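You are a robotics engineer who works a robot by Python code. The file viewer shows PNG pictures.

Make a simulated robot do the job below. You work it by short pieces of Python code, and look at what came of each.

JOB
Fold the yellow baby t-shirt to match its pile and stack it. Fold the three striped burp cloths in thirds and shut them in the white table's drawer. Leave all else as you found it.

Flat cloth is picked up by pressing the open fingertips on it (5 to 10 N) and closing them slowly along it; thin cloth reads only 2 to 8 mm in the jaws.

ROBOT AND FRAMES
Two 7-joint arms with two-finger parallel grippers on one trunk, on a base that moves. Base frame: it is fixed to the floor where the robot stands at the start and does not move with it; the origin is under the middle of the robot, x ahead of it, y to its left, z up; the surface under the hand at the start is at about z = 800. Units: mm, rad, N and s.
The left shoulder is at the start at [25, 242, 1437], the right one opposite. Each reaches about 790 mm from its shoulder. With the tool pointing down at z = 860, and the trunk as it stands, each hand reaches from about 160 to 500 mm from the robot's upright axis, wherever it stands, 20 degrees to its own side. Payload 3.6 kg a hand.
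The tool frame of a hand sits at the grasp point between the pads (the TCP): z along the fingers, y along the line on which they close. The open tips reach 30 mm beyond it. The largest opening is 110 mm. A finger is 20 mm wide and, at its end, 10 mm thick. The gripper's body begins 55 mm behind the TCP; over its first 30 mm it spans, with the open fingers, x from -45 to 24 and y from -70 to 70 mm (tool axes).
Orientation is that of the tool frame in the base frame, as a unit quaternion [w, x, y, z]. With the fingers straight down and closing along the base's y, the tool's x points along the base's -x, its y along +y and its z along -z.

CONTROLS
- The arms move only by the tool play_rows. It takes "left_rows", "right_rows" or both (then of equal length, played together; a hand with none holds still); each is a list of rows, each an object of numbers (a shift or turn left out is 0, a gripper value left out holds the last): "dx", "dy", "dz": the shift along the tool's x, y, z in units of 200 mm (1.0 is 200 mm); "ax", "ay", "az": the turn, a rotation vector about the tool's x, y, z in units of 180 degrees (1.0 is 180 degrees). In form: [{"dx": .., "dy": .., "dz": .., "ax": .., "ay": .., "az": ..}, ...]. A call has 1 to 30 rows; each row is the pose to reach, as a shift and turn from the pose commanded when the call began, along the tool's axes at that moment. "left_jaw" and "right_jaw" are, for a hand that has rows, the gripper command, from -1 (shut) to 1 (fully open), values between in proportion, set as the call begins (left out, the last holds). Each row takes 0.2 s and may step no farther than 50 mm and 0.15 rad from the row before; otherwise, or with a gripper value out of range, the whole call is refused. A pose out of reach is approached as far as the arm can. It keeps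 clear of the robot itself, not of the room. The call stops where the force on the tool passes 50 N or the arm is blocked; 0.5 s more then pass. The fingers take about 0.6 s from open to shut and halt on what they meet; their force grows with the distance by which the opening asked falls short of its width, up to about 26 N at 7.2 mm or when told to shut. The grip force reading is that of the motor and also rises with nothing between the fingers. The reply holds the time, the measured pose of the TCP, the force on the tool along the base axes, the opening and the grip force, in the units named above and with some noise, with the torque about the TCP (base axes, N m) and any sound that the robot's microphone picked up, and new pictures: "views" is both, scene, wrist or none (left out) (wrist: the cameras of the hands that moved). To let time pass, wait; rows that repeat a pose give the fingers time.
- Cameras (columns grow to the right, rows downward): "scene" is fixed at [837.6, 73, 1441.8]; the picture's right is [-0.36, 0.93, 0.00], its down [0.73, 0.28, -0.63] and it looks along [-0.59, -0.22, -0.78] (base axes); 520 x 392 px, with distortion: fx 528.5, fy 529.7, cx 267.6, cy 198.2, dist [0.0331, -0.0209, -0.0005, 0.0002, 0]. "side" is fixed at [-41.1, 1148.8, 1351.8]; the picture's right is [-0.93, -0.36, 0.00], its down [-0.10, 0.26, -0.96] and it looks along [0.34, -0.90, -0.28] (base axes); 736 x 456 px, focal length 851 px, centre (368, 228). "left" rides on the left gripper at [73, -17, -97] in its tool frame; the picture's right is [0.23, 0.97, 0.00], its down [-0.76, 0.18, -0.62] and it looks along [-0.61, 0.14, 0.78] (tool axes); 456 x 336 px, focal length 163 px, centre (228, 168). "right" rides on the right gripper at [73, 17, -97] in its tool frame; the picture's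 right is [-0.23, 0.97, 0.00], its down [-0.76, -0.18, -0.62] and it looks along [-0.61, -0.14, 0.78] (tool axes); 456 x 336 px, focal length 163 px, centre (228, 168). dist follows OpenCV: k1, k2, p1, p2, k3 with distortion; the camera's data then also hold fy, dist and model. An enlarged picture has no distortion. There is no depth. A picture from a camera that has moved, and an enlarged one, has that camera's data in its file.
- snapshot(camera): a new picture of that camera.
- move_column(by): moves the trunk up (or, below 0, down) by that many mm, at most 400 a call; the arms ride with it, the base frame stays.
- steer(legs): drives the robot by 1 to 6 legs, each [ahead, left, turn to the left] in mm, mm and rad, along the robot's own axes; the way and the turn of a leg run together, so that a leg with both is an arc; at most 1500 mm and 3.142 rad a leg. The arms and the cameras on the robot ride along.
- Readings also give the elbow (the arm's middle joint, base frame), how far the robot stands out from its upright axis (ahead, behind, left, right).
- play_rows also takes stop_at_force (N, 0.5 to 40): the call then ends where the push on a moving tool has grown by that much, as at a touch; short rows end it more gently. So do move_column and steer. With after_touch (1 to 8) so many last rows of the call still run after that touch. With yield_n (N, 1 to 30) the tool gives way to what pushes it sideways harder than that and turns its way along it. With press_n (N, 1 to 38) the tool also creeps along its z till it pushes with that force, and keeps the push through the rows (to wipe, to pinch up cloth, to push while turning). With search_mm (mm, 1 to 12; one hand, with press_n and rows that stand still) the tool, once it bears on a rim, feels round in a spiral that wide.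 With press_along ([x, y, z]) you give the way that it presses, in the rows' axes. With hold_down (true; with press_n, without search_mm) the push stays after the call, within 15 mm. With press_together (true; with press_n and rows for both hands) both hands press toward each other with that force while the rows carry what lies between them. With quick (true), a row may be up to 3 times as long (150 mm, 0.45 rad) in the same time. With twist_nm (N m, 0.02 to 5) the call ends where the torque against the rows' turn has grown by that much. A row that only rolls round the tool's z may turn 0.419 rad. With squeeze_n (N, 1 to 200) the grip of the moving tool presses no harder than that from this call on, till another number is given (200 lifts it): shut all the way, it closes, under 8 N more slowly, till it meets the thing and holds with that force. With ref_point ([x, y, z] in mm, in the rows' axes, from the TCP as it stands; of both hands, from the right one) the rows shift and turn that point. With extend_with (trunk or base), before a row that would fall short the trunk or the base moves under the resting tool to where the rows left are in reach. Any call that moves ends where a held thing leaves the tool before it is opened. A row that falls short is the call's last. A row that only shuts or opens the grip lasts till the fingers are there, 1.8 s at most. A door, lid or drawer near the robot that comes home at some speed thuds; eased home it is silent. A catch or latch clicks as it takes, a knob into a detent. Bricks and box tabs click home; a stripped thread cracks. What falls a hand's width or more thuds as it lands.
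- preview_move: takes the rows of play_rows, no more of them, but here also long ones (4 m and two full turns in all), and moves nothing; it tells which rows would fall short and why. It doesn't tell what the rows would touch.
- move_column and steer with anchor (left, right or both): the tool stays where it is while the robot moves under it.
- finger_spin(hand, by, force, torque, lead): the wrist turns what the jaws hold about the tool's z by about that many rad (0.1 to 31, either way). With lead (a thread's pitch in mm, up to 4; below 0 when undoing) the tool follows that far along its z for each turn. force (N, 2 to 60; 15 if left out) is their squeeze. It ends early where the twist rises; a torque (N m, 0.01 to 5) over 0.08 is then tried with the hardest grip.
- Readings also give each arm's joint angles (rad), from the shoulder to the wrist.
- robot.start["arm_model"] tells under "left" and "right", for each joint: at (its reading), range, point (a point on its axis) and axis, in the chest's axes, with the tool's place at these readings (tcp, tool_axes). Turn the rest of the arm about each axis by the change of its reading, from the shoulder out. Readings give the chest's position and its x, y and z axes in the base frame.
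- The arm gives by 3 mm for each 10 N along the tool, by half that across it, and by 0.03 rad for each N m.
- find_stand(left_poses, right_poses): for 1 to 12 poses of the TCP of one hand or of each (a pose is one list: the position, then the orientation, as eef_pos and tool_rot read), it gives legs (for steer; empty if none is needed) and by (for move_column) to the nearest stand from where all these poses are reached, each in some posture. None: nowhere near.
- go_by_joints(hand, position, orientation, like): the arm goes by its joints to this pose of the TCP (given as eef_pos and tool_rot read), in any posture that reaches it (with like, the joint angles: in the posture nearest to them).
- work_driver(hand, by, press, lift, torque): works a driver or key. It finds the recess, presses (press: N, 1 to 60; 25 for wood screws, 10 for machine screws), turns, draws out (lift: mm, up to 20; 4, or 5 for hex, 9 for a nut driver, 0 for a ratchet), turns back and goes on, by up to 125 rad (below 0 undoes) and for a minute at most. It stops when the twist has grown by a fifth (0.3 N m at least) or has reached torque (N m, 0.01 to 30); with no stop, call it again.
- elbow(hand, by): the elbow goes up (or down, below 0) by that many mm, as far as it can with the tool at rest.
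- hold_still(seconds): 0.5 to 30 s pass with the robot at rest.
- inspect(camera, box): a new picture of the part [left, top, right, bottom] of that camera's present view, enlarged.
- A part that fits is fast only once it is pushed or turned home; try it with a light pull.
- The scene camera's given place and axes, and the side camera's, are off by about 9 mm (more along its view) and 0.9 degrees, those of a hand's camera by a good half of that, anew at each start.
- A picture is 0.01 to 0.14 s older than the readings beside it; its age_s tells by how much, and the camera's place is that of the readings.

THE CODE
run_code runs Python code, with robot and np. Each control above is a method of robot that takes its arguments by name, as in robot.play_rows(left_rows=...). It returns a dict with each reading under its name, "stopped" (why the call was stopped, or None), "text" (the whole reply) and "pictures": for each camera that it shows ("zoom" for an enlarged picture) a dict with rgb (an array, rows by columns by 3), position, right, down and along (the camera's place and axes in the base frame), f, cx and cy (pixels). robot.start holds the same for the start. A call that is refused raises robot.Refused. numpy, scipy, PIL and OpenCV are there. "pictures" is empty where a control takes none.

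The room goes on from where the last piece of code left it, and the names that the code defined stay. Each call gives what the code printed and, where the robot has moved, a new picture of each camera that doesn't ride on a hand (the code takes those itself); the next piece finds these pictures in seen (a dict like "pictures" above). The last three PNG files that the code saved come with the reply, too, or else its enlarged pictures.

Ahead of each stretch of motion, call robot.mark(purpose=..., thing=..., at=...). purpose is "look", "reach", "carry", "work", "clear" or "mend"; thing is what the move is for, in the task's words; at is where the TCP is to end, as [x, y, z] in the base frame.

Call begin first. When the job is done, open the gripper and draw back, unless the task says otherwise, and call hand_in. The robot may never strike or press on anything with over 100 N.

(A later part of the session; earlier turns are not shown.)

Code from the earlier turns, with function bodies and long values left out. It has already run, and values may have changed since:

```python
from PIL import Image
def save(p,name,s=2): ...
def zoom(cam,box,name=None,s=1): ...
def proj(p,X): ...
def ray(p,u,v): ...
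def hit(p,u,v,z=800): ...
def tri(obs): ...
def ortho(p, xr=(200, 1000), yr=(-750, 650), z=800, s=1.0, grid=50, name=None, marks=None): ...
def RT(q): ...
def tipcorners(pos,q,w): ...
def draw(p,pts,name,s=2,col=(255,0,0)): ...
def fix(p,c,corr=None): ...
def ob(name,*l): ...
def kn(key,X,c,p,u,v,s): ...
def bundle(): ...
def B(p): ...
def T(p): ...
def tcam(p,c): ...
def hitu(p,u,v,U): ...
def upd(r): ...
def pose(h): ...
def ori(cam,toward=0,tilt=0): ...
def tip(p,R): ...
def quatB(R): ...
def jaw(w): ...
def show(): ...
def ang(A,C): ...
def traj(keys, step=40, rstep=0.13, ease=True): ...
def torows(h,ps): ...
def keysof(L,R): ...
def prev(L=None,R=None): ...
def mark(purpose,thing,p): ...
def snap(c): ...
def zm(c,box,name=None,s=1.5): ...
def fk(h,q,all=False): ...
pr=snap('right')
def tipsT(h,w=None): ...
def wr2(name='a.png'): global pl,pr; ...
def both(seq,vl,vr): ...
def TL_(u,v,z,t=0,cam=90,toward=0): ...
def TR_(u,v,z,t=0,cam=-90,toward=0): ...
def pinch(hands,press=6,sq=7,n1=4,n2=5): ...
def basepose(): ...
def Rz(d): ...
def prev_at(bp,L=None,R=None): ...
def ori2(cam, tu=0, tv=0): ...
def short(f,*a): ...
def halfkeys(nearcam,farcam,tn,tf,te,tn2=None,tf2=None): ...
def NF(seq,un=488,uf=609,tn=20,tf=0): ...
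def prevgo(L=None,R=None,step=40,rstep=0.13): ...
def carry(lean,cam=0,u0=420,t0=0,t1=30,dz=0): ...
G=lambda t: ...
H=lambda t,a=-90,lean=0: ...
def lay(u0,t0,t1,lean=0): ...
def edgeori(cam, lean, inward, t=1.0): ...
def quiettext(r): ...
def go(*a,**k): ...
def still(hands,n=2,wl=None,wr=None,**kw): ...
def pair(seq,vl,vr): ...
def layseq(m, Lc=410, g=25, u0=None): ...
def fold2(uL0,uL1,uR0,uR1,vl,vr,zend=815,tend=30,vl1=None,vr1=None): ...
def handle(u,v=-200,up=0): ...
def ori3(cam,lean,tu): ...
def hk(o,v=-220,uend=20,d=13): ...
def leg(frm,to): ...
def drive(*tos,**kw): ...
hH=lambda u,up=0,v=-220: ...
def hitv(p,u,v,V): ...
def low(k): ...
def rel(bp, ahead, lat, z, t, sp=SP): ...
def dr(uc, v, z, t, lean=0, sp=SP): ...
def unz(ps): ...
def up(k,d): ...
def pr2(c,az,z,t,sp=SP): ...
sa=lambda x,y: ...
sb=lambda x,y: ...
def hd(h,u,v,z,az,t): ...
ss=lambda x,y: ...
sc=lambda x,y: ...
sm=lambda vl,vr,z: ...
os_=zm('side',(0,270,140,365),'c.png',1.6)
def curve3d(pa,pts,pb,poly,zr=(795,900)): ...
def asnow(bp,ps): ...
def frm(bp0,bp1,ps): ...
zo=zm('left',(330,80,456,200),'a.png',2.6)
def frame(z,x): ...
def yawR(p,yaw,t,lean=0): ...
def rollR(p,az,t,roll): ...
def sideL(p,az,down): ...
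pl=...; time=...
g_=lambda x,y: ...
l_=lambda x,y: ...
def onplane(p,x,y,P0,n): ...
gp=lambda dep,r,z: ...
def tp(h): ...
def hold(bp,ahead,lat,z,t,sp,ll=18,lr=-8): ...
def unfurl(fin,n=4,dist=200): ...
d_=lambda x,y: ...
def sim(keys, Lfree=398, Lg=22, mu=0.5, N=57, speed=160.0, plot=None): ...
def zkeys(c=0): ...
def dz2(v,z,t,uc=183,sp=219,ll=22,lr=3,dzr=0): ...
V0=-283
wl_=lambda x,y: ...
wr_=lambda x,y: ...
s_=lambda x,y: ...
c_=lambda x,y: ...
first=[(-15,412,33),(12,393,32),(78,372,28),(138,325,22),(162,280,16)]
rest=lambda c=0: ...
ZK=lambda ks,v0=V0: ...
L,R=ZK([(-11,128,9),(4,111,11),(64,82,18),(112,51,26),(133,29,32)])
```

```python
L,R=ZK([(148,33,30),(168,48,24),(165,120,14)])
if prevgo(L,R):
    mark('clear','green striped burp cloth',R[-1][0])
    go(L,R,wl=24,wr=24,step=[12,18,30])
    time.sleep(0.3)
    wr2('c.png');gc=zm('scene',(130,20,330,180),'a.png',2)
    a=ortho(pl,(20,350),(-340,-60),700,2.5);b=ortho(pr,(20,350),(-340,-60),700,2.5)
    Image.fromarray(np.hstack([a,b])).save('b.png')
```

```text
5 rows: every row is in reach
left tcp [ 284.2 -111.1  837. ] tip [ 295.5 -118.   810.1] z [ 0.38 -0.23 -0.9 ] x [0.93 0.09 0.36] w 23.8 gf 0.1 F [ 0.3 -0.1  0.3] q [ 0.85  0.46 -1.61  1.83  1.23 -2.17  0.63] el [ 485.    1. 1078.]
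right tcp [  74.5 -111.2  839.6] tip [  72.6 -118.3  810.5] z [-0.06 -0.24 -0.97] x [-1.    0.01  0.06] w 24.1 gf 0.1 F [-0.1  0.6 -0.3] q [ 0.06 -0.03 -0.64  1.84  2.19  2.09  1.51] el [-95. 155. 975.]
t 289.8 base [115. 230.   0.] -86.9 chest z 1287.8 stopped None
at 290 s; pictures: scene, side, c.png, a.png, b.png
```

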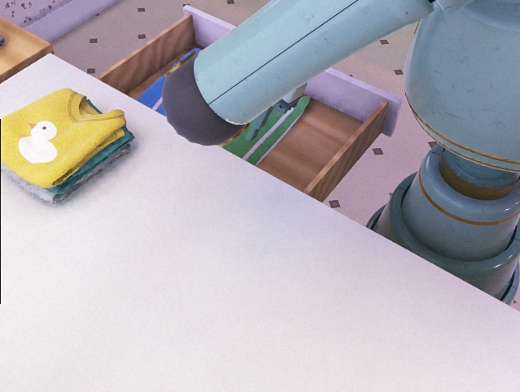

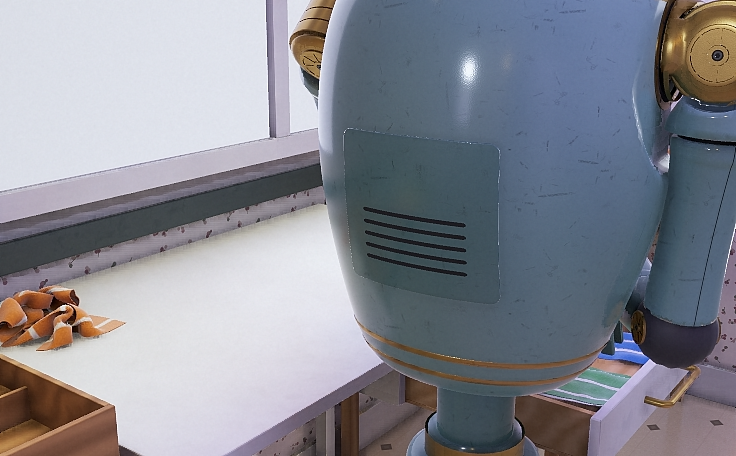

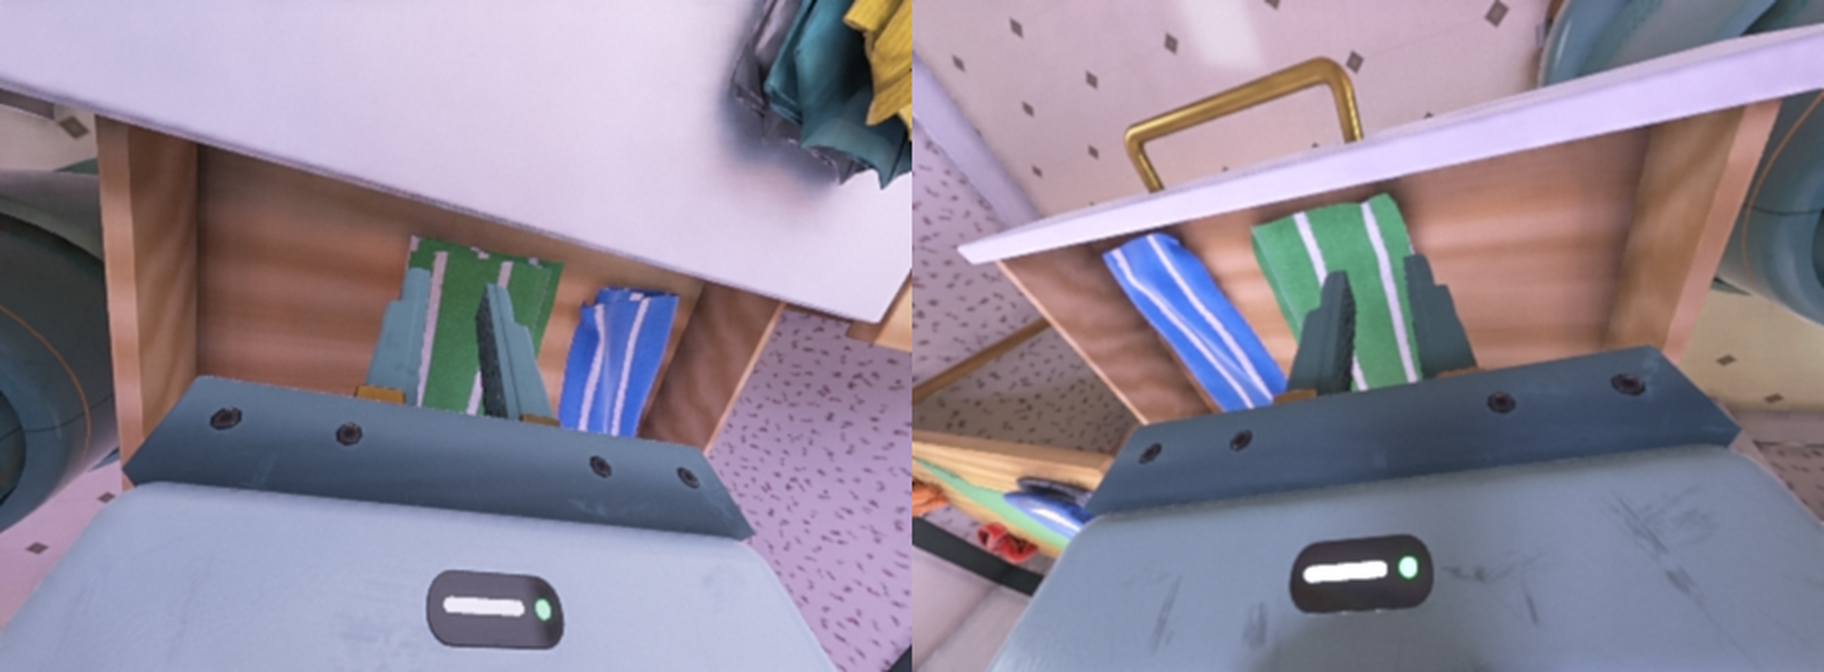

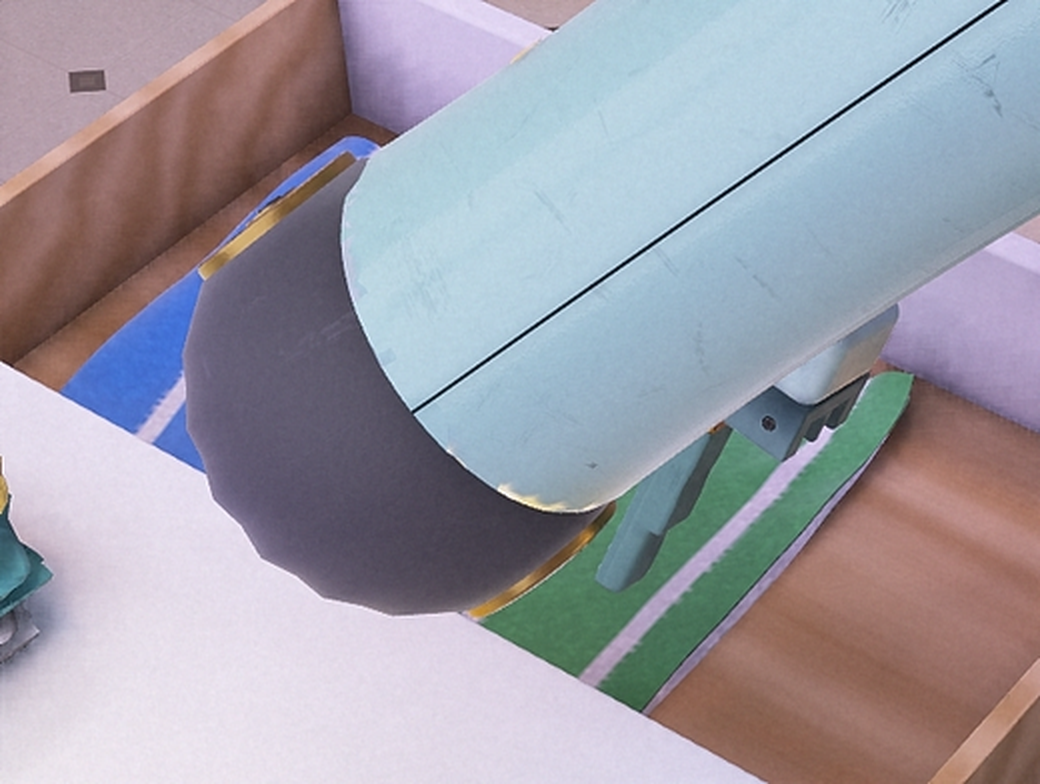

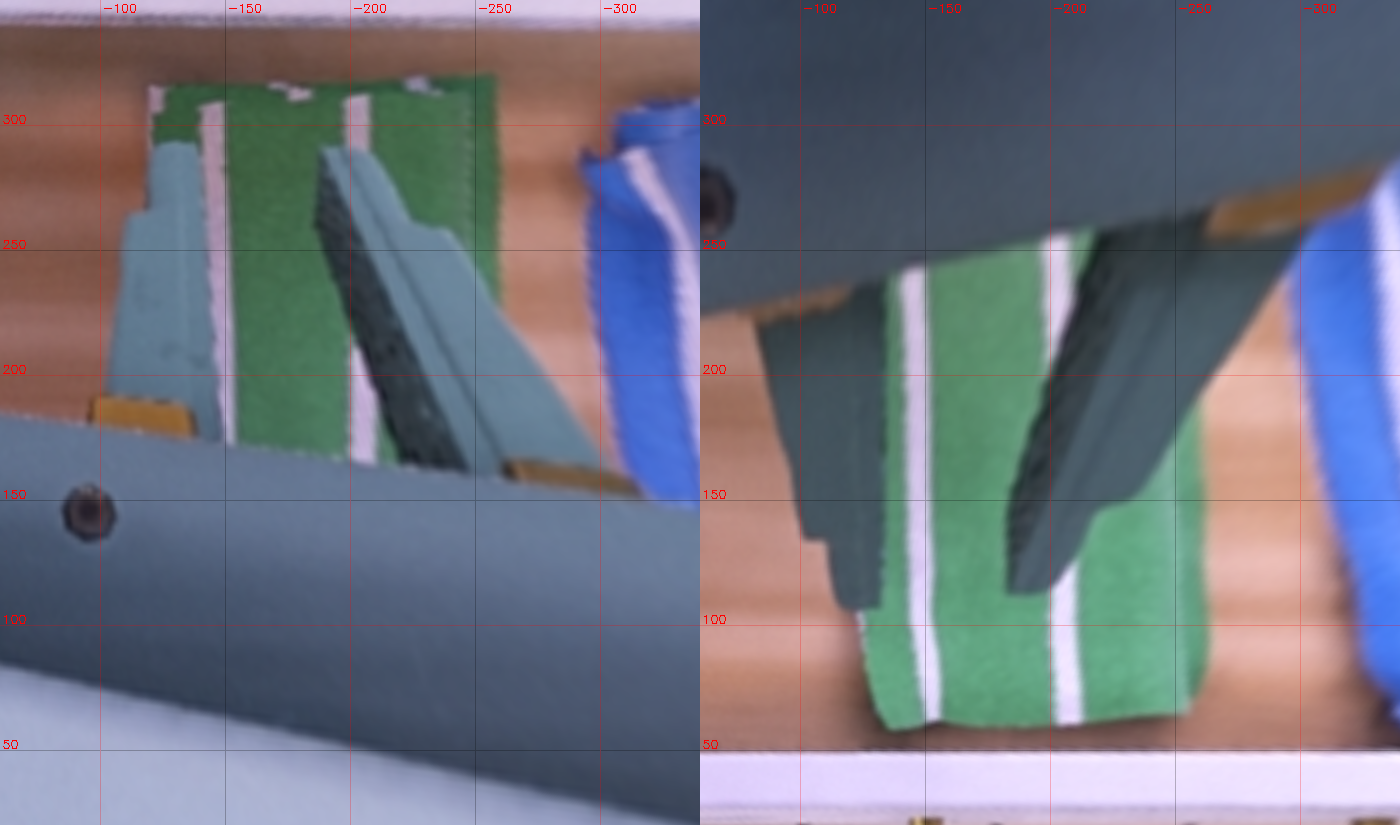

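```python
o_=lambda x,y:(zo,x/2.6,y/2.6);q_=lambda x,y:(os_,x/1.6,y/1.6)
CR,e=tri([o_(347,712),q_(970,405)]);CL,e2=tri([o_(798,212),q_(277,618)]);print(CR.round(1),np.round(e,1),CL.round(1),np.round(e2,1))
print('R short edge',[hit(*q_(*p),802).round() for p in[(880,447),(800,487),(700,513)]],'long',[hit(*q_(*p),802).round() for p in[(860,375),(690,345)]])
print('L short edge',[hit(*q_(*p),802).round() for p in[(380,612),(470,585),(560,557)]],tri([o_(568,410),q_(560,557)])[0].round(),'long',[hit(*q_(*p),802).round() for p in[(345,560),(400,505)]])
a=ortho(zo,(720,900),(220,460),802,3.5);b=ortho(os_,(720,900),(220,460),802,3.5)
Image.fromarray(np.hstack([a,b])).save('a.png')
```

```text
[754.9 269.8 808.9] [0.7 0.7] [783.7 416.4 802.9] [2.7 2.7]
R short edge [array([765., 287., 802.]), array([761., 311., 802.]), array([766., 332., 802.])] long [array([802., 264., 802.]), array([847., 275., 802.])]
L short edge [array([776., 401., 802.]), array([773., 382., 802.]), array([770., 363., 802.])] [760. 367. 806.] long [array([805., 390., 802.]), array([820., 367., 802.])]
at 290 s; pictures: a.png
```

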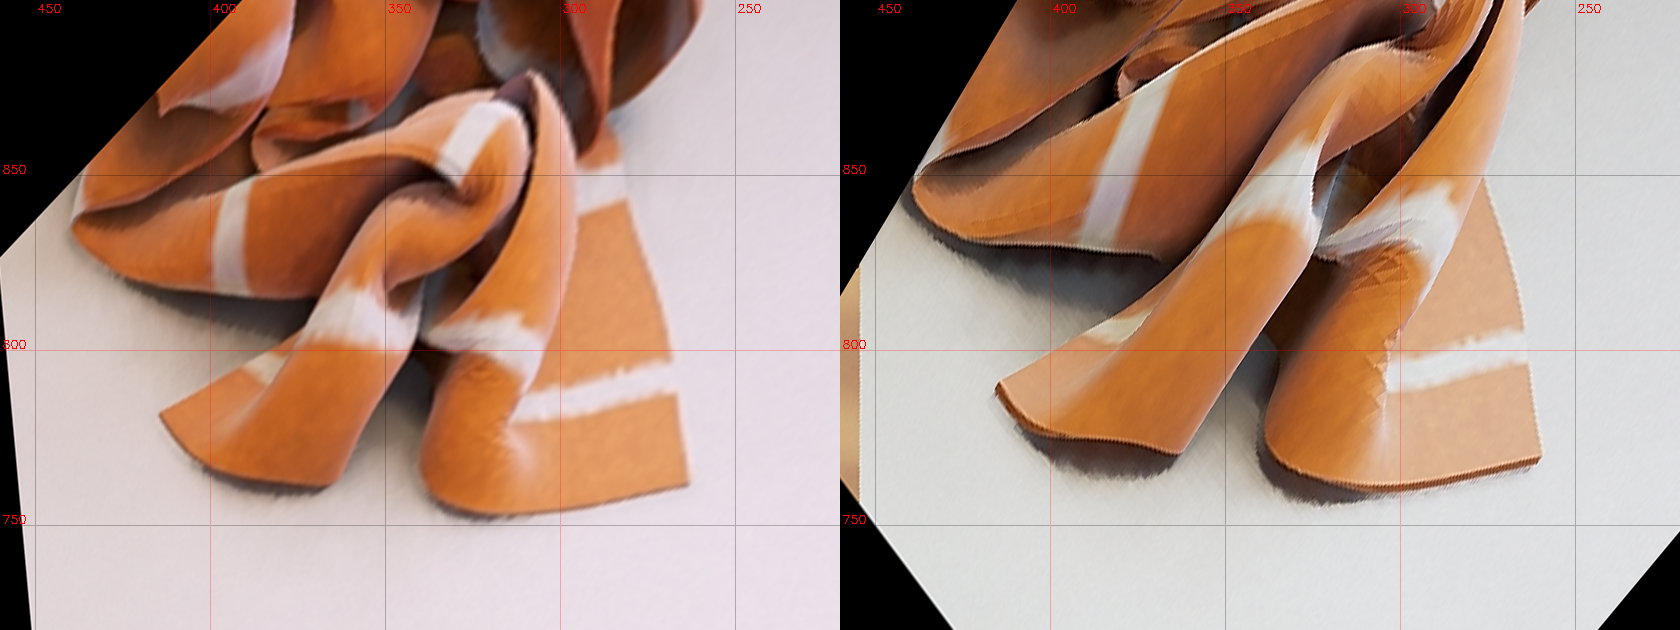

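```python
bO=(140,262,-27)
preL=tip((745,385,935),edgeori(57,0,-33,8));gL=tip((780,395,800),edgeori(57,0,-33,1))
parkR=rel(bO,420,-30,930,10)[1]
mid=dz2(-150,900,12,184,223,10,0)
prevgo([mid[0],asnow(bO,preL),asnow(bO,gL)],[mid[1],asnow(bO,parkR),asnow(bO,parkR)])
print(asnow(bO,preL)[0].round())
for hdg in(10,20,30):
    b2=(140,262,hdg)
    gR=tip((772,281,802),edgeori(-85,0,5,1));pR=tip((740,281,880),edgeori(-85,0,5,10));hL=tip((610,420,850),ori2(80,25))
    print(hdg,short(prev_at,b2,[hL,hL],[pR,gR]))
```

```text
15 rows: every row is in reach
[ 525. -227.  965.]
10 right hand would fall short: row 2 (row 2: the arm is stretched; short by 48.0 mm and 0.087 rad; the last pose is in reach with the trunk moved by -200.0 mm
20 right hand would fall short: row 2 (row 2: the arm is stretched; short by 9.0 mm and 0.017 rad; the last pose is in reach with the trunk moved by -100.0 mm
30 every row is in reach
at 290 s; pictures: scene, side
```

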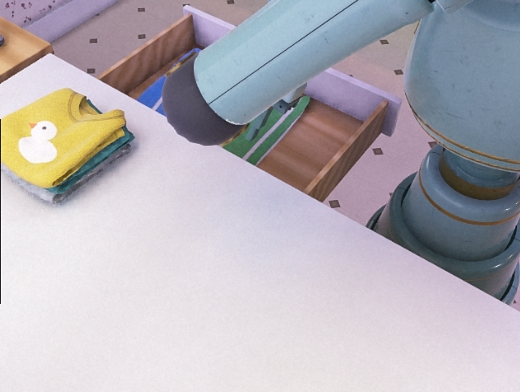

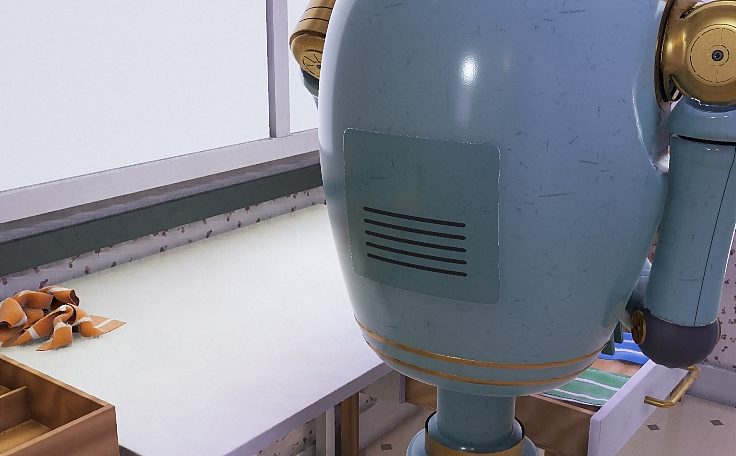

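```python
mark('reach','orange striped burp cloth',gL[0])
go([mid[0],asnow(bO,preL)],[mid[1],asnow(bO,parkR)],wl=28,wr=28,quiet=True)
drive(bO)
zl=zm('left',(150,30,390,210),'a.png',2.4);pd=snap('side');os_=zm('side',(0,270,140,365),'b.png',1.6)
ortho(zl,(720,900),(220,460),802,4,name='c.png')
```

```text
left tcp [743.7 386.5 964.1] tip [747.1 384.3 934.4] z [ 0.11 -0.07 -0.99] x [ 0.54  0.84 -0.  ] w 28.1 gf 0.1 F [0.4 0.4 0.1] q [ 0.97  1.06 -1.08  1.63  1.68 -1.62 -0.68] el [ 539.  622. 1188.]
right tcp [451.6 -43.9 961.4] tip [456.3 -46.3 931.9] z [ 0.16 -0.08 -0.98] x [-0.45 -0.89 -0.  ] w 28.1 gf 0.0 F [-0.2  0.3 -0.1] q [ 0.44  0.18 -0.52  1.98  2.22  2.76  0.99] el [ 173.  -73. 1007.]
t 295.9 base [140. 262.   0.] -26.8 chest z 1288.5 stopped None
at 296 s; pictures: scene, side, a.png, b.png, c.png
```

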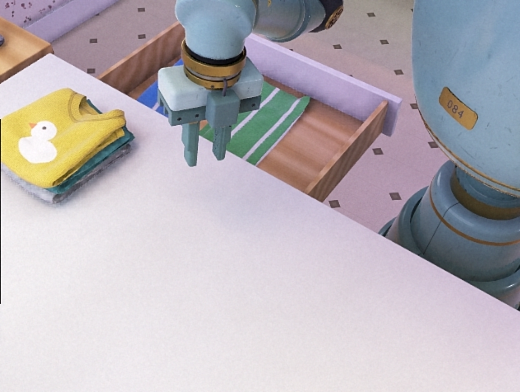

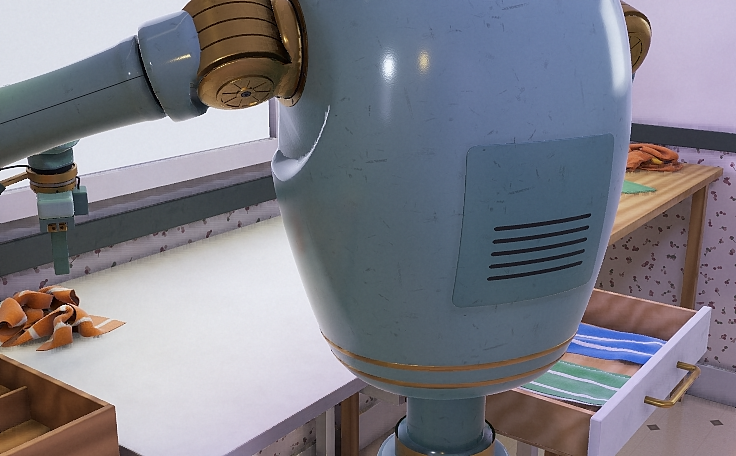

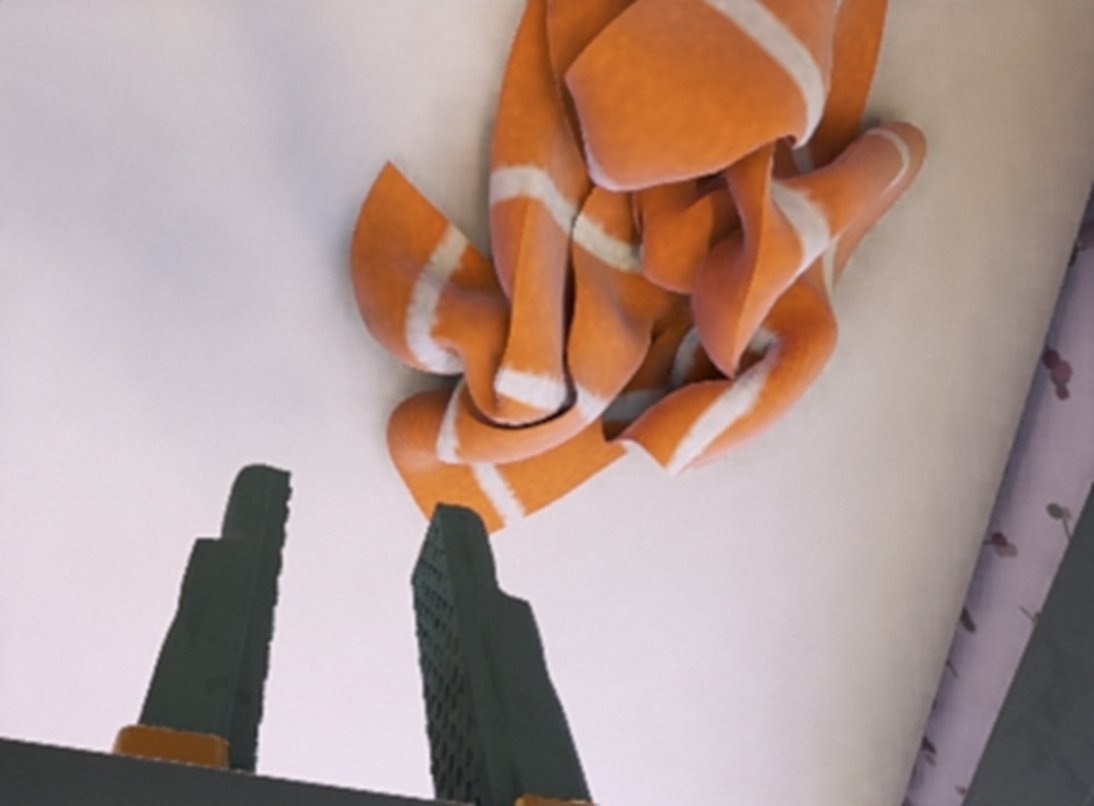

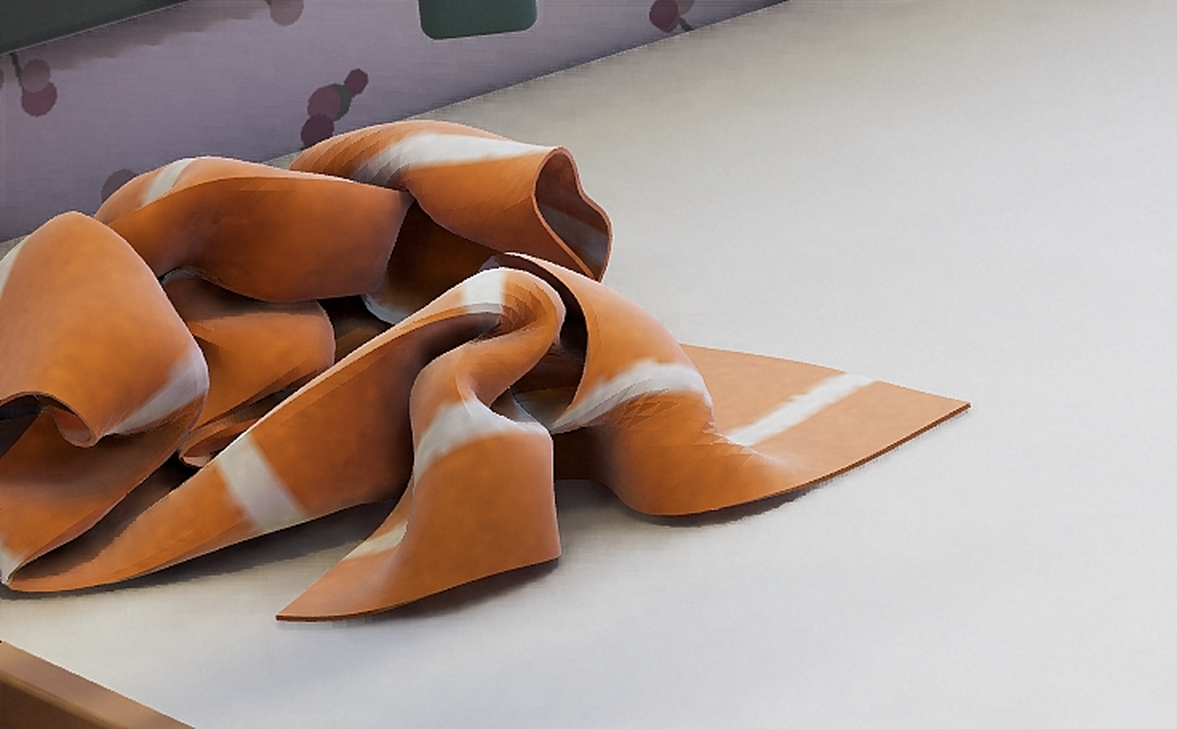

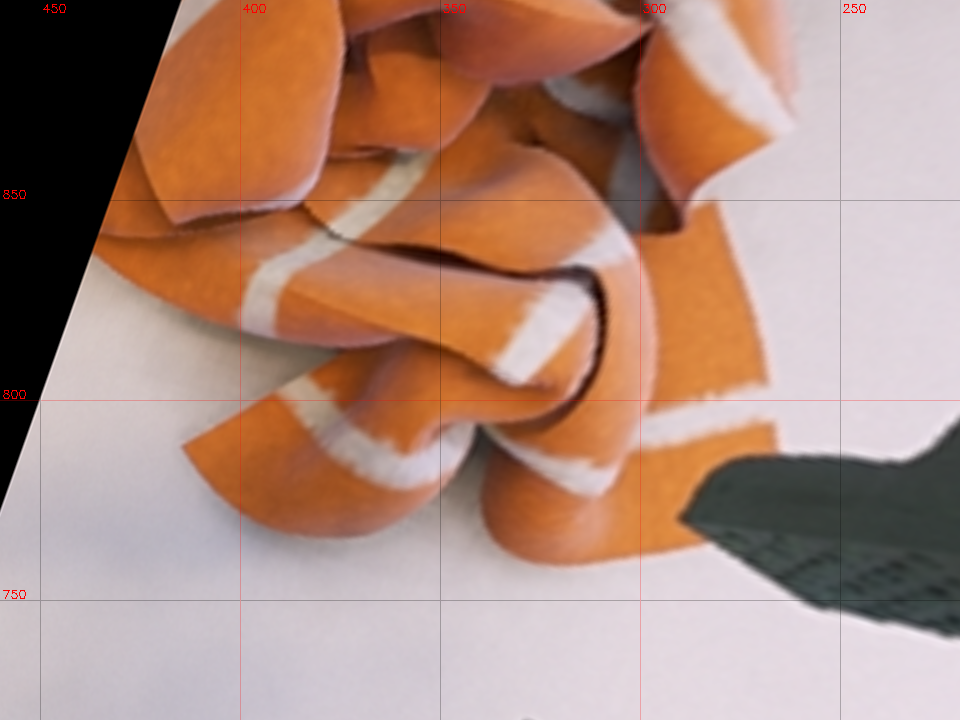

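```python
oL=edgeori(51,0,-39,1.5)
L=[tip((777,394,860),edgeori(53,0,-37,3)),tip((783,395.5,816),oL)]
if prevgo(L=L):
    go(L=L,step=[35,22])
    zl=zm('left',(150,70,320,200),'a.png',2.2);ortho(zl,(740,850),(340,450),802,6,marks=tipsT('left'),name='c.png');os_=zm('side',(10,290,110,365),'b.png',1.3)
```

```text
5 rows: every row is in reach
left tcp [782.3 395.5 846.5] tip [782.7 395.1 816.5] z [ 0.01 -0.01 -1.  ] x [ 0.63  0.78 -0.  ] w 28.1 gf 0.1 F [0.1 0.4 0.2] q [ 0.91  0.76 -1.09  1.03  1.59 -1.48 -1.15] el [ 550.  546. 1135.]
right tcp [451.7 -44.4 961.3] tip [456.5 -46.7 931.8] z [ 0.16 -0.08 -0.98] x [-0.45 -0.89 -0.  ] w 28.1 gf 0.1 F [-0.1 -0.  -0.2] q [ 0.44  0.18 -0.52  1.98  2.22  2.76  0.99] el [ 173.  -73. 1007.]
t 297.5 base [140. 262.   0.] -26.8 chest z 1288.6 stopped None
at 298 s; pictures: scene, side, a.png, c.png, b.png
```

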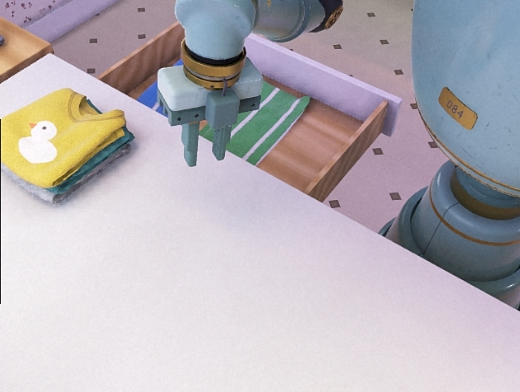

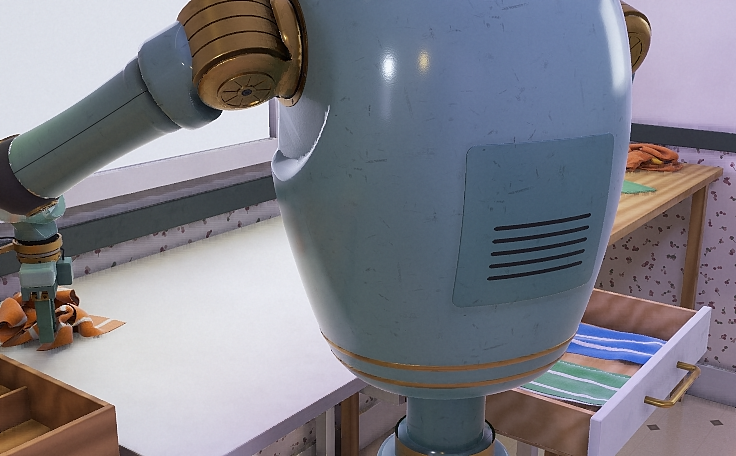

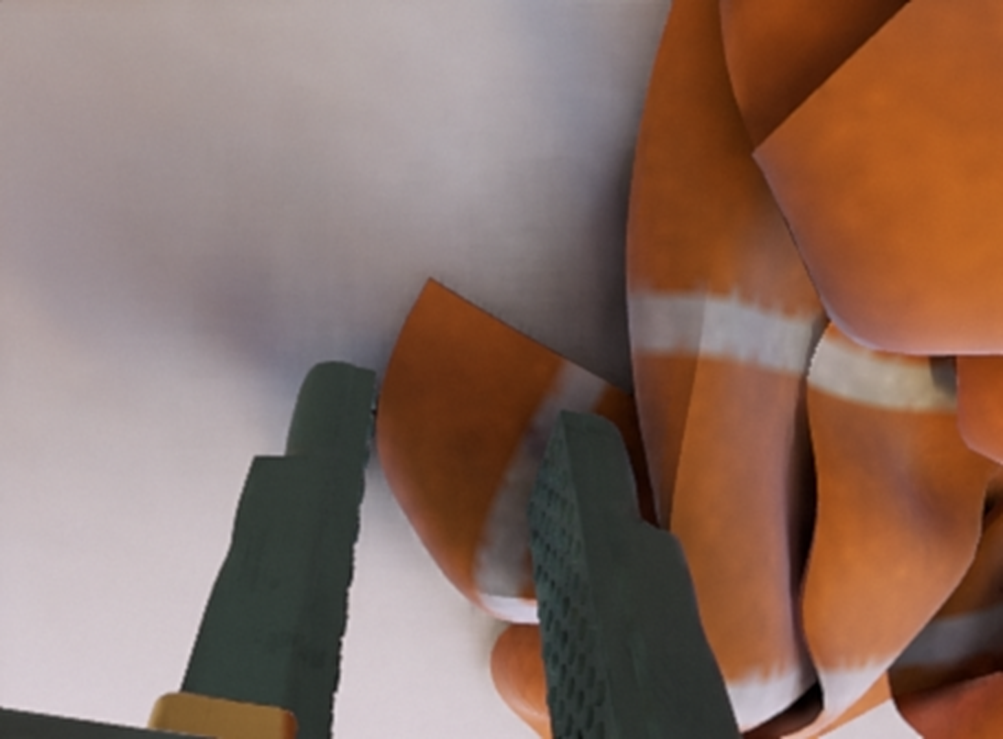

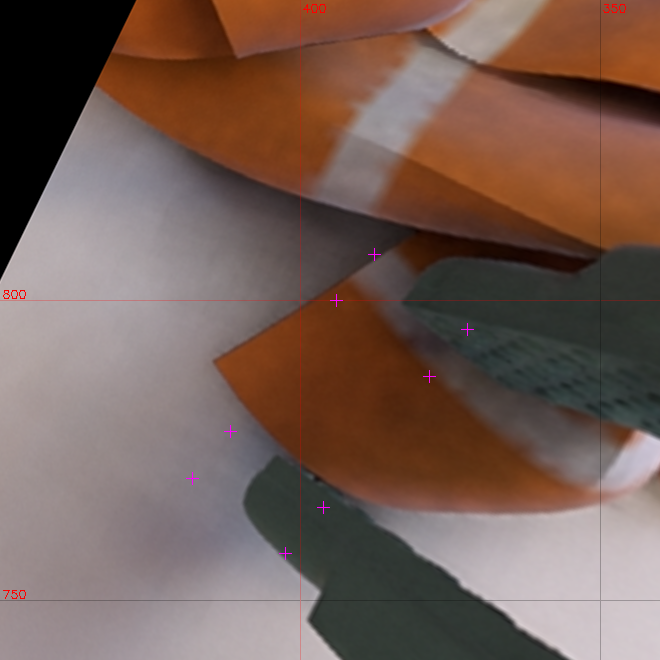

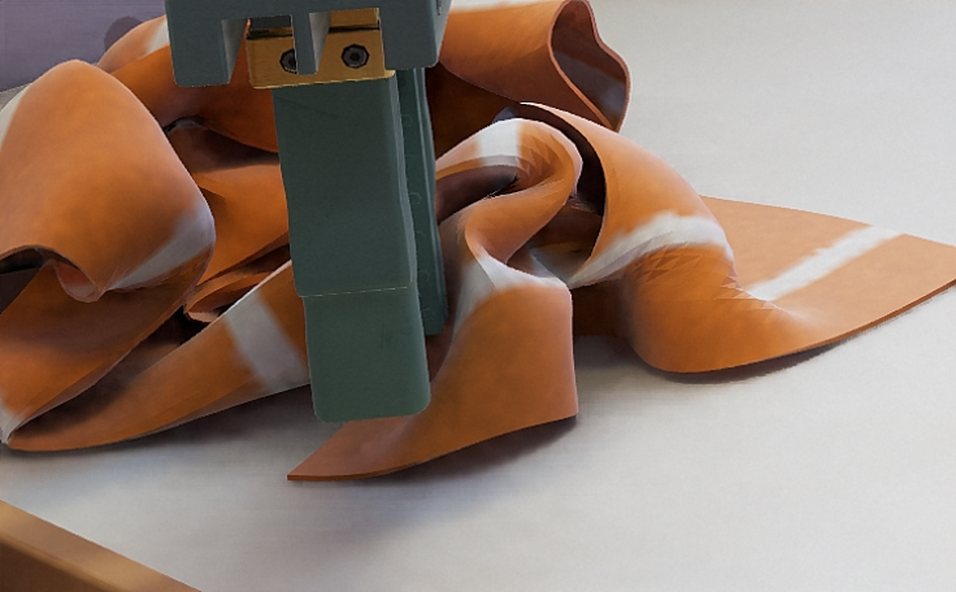

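```python
go(L=[tip((782.5,395.5,801.5),oL)],step=16,quiet=True)
pinch(['left'],press=6,n1=2,n2=4)
zl=zm('left',(150,70,320,200),'a.png',2.2);os_=zm('side',(10,290,130,365),'b.png',1.3)
```

```text
left tcp [782.8 395.7 828.8] tip [783.6 395.3 798.8] z [ 0.03 -0.01 -1.  ] x [0.63 0.78 0.01] w 2.2 gf 14.1 F [-0.  -0.2  6.1] q [ 0.89  0.73 -1.09  0.97  1.55 -1.42 -1.2 ] el [ 548.  539. 1127.]
right tcp [451.  -44.2 961.4] tip [455.7 -46.5 931.9] z [ 0.16 -0.08 -0.98] x [-0.45 -0.89 -0.  ] w 28.1 gf 0.1 F [-0.2 -0.1 -0.1] q [ 0.44  0.18 -0.52  1.98  2.22  2.76  0.99] el [ 173.  -73. 1007.]
t 301.6 base [140. 262.   0.] -26.8 chest z 1288.5 stopped None
at 302 s; pictures: scene, side, a.png, b.png
```

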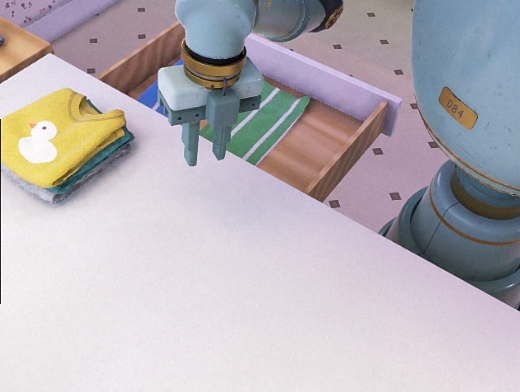

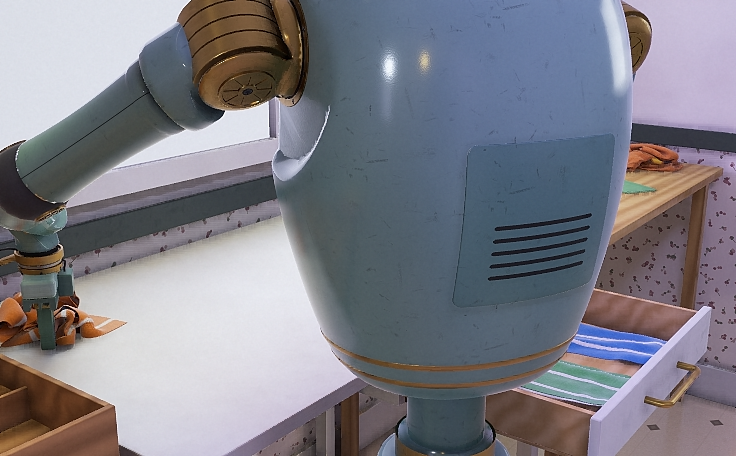

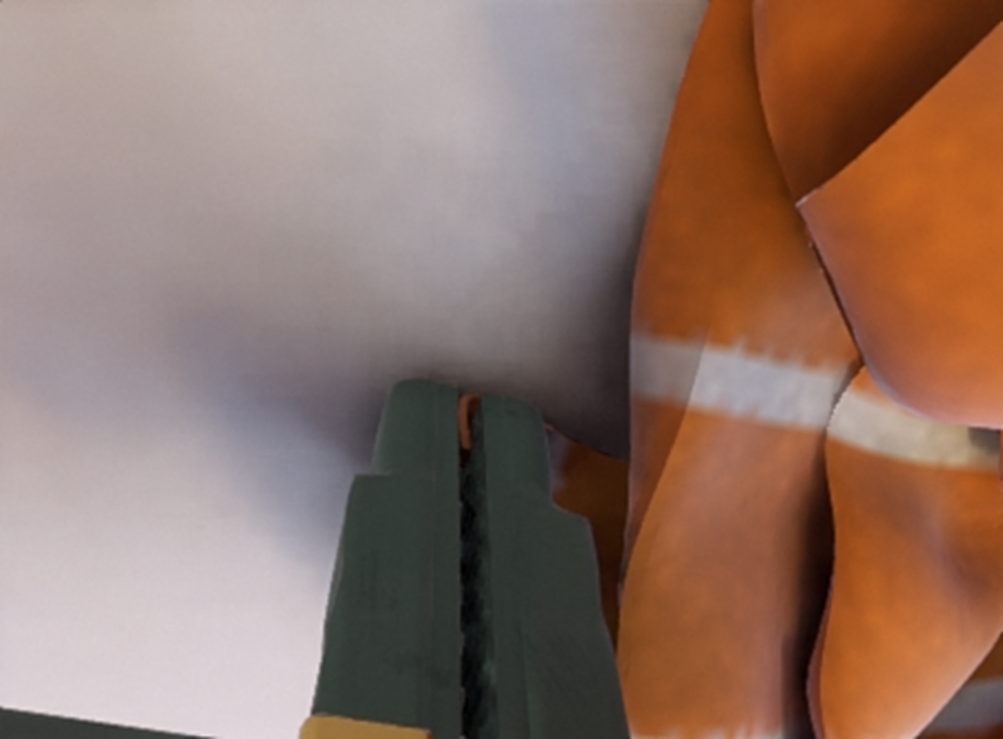

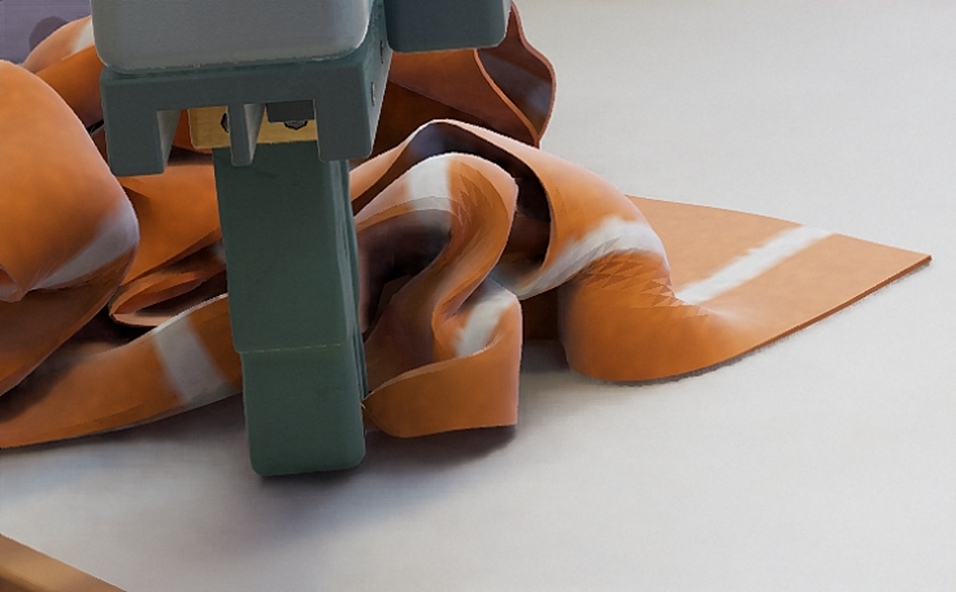

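```python
L=[tip((765,400,815),edgeori(55,0,-35,6)),tip((690,415,828),ori2(68,16)),tip((615,420,835),ori2(80,25))]
if prevgo(L=L):
    mark('work','orange striped burp cloth',L[-1][0])
    go(L=L,wl=0,step=[18,28,28],squeeze_n=200)
    pl=snap('left');save(pl,'a.png',2.5);os_=zm('side',(0,270,220,400),'b.png',1.7);ortho(pl,(580,960),(200,500),802,2.5,name='c.png')
```

```text
7 rows: every row is in reach
left tcp [602.3 420.7 859.7] tip [614.8 420.7 832.5] z [ 0.42 -0.   -0.91] x [0.16 0.98 0.07] w 2.2 gf 13.6 F [0.7 0.2 0.6] q [ 0.41  1.17 -1.12  2.12  0.74 -1.41  0.28] el [ 470.  678. 1155.]
right tcp [451.6 -44.2 961.1] tip [456.3 -46.5 931.6] z [ 0.16 -0.08 -0.98] x [-0.45 -0.89 -0.  ] w 28.1 gf 0.1 F [-0.1  0.1 -0.1] q [ 0.44  0.18 -0.52  1.98  2.22  2.76  0.99] el [ 173.  -73. 1007.]
t 303.9 base [140. 262.   0.] -26.8 chest z 1288.5 stopped None
at 304 s; pictures: scene, side, a.png, b.png, c.png
```

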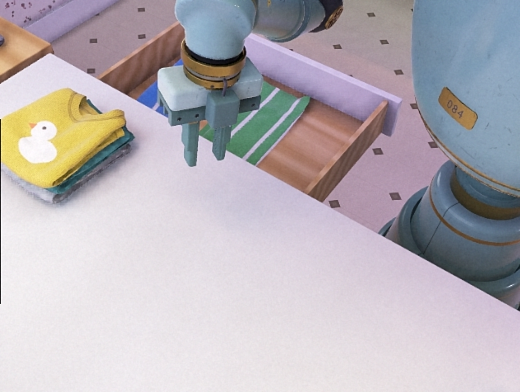

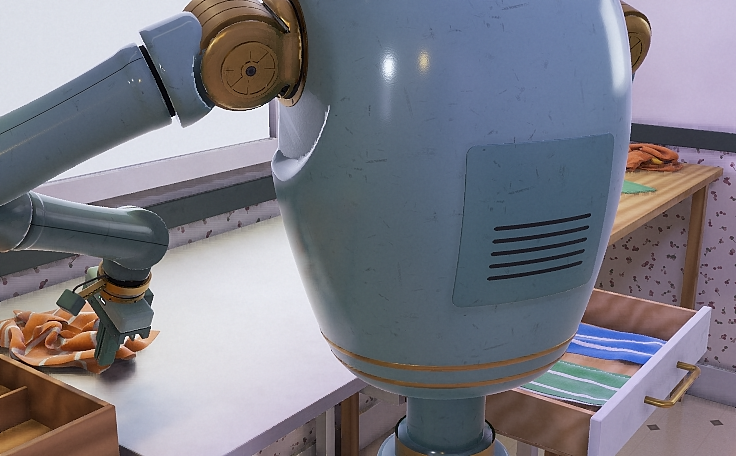

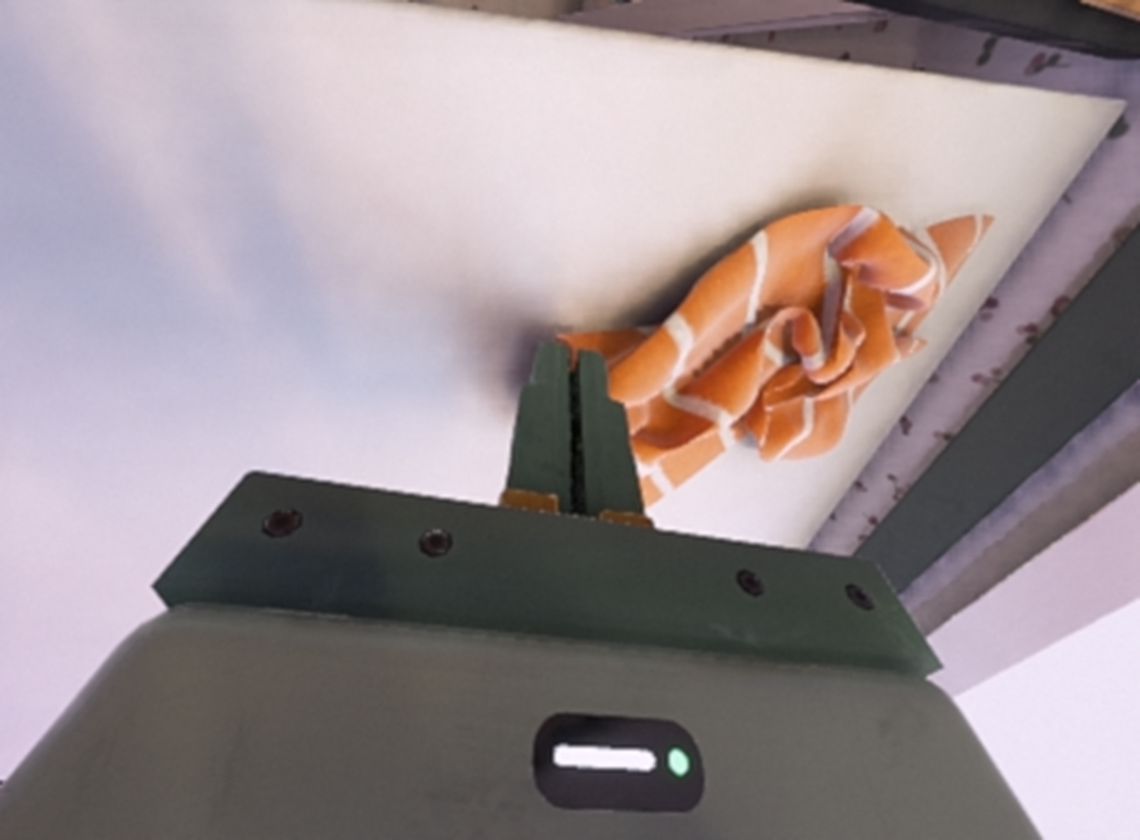

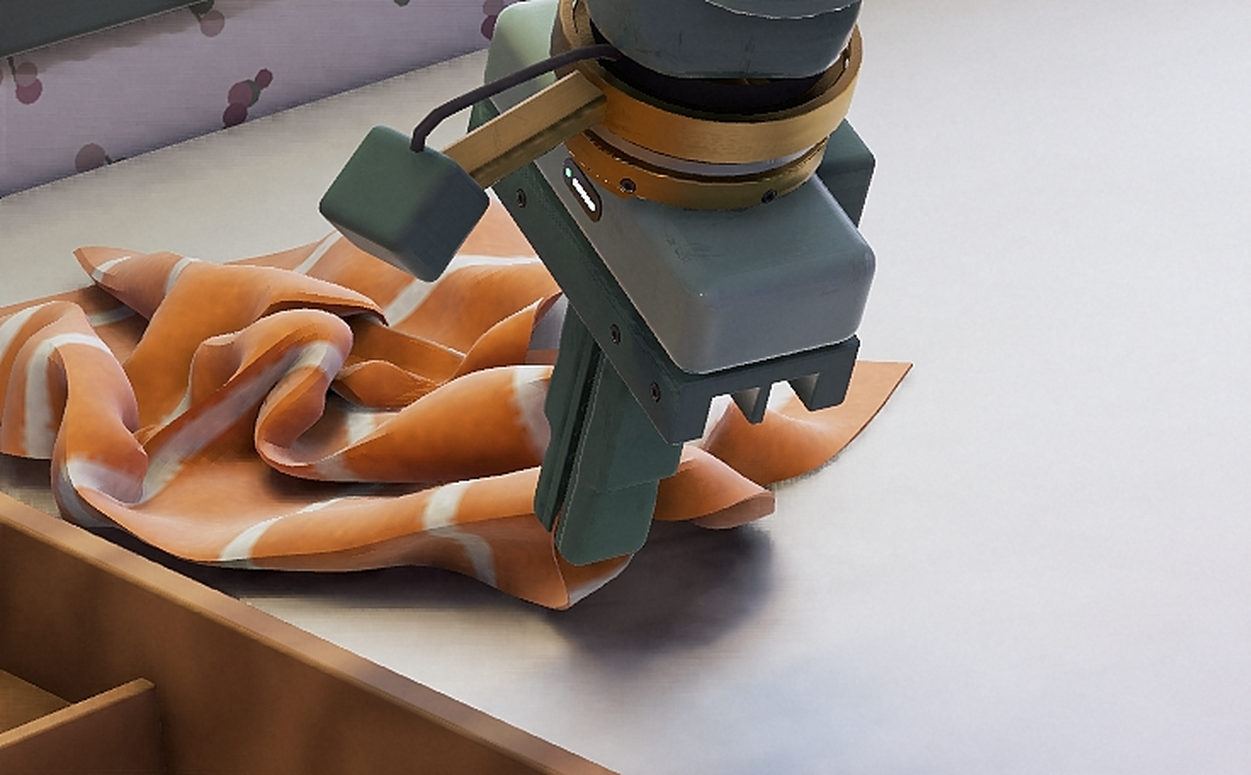

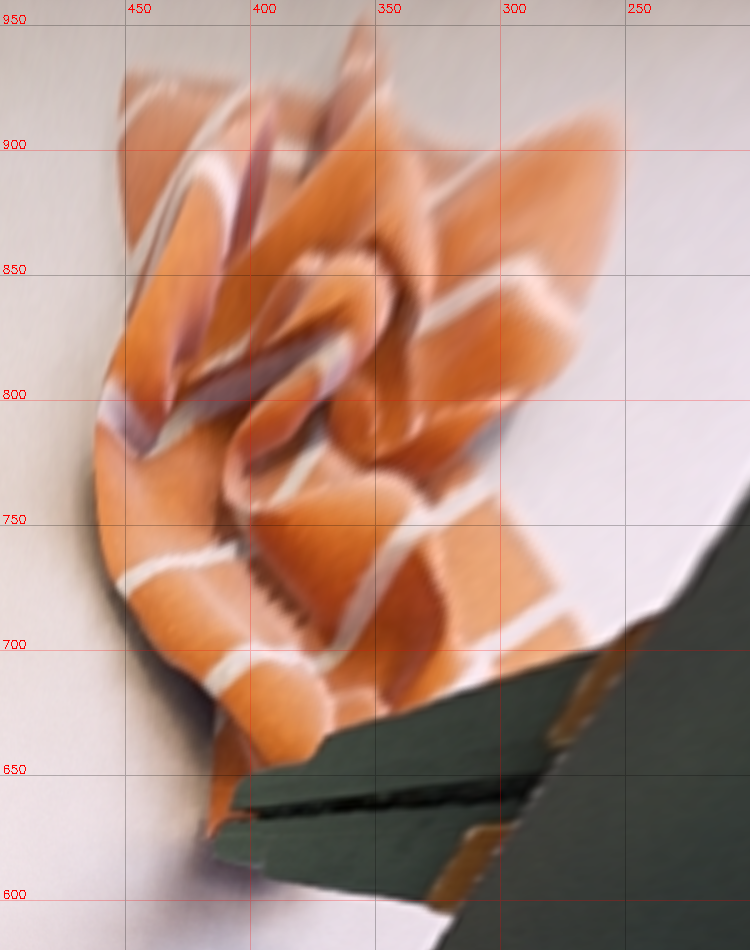

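```python
print(hit(os_,912/1.7,363/1.7,802).round(),hit(os_,860/1.7,432/1.7,802).round(),hit(os_,800/1.7,477/1.7,802).round())
b2=(140,262,15)
pR=tip((684,272,885),edgeori(-62,0,28,4));gR=tip((694,280,802),edgeori(-62,0,28,1))
print(short(prev_at,b2,[pose('left'),pose('left')],[pR,gR]))
if prevgo(R=[asnow(b2,pR)]):
    mark('reach','orange striped burp cloth',gR[0])
    go(R=[asnow(b2,pR)],quiet=True)
    drive(b2,anchor='left')
    pr=snap('right');save(pr,'a.png',2.5);zr=zm('right',(110,40,350,215));ortho(zr,(620,800),(200,400),802,4.5,marks=tipsT('right'),name='c.png')
```

```text
[697. 249. 802.] [670. 289. 802.] [660. 319. 802.]
every row is in reach
4 rows: every row is in reach
left tcp [601.9 423.  859.9] tip [614.4 423.  832.6] z [ 0.42 -0.   -0.91] x [0.15 0.99 0.07] w 2.2 gf 14.1 F [0.5 0.8 0.1] q [ 0.83  0.29 -1.29  1.49  0.89 -1.46 -0.4 ] el [ 316.  624. 1071.]
right tcp [682.7 272.9 915. ] tip [684.6 274.  885.1] z [ 0.06  0.04 -1.  ] x [ 0.47 -0.88 -0.  ] w 28.1 gf 0.0 F [-0.2 -0.4  0. ] q [ 0.65 -0.05 -0.29  1.31  2.43  2.28  0.82] el [ 431.  116. 1043.]
t 311.4 base [139. 263.   0.] 15.3 chest z 1288.8 stopped None
at 311 s; pictures: scene, side, a.png, c.png
```

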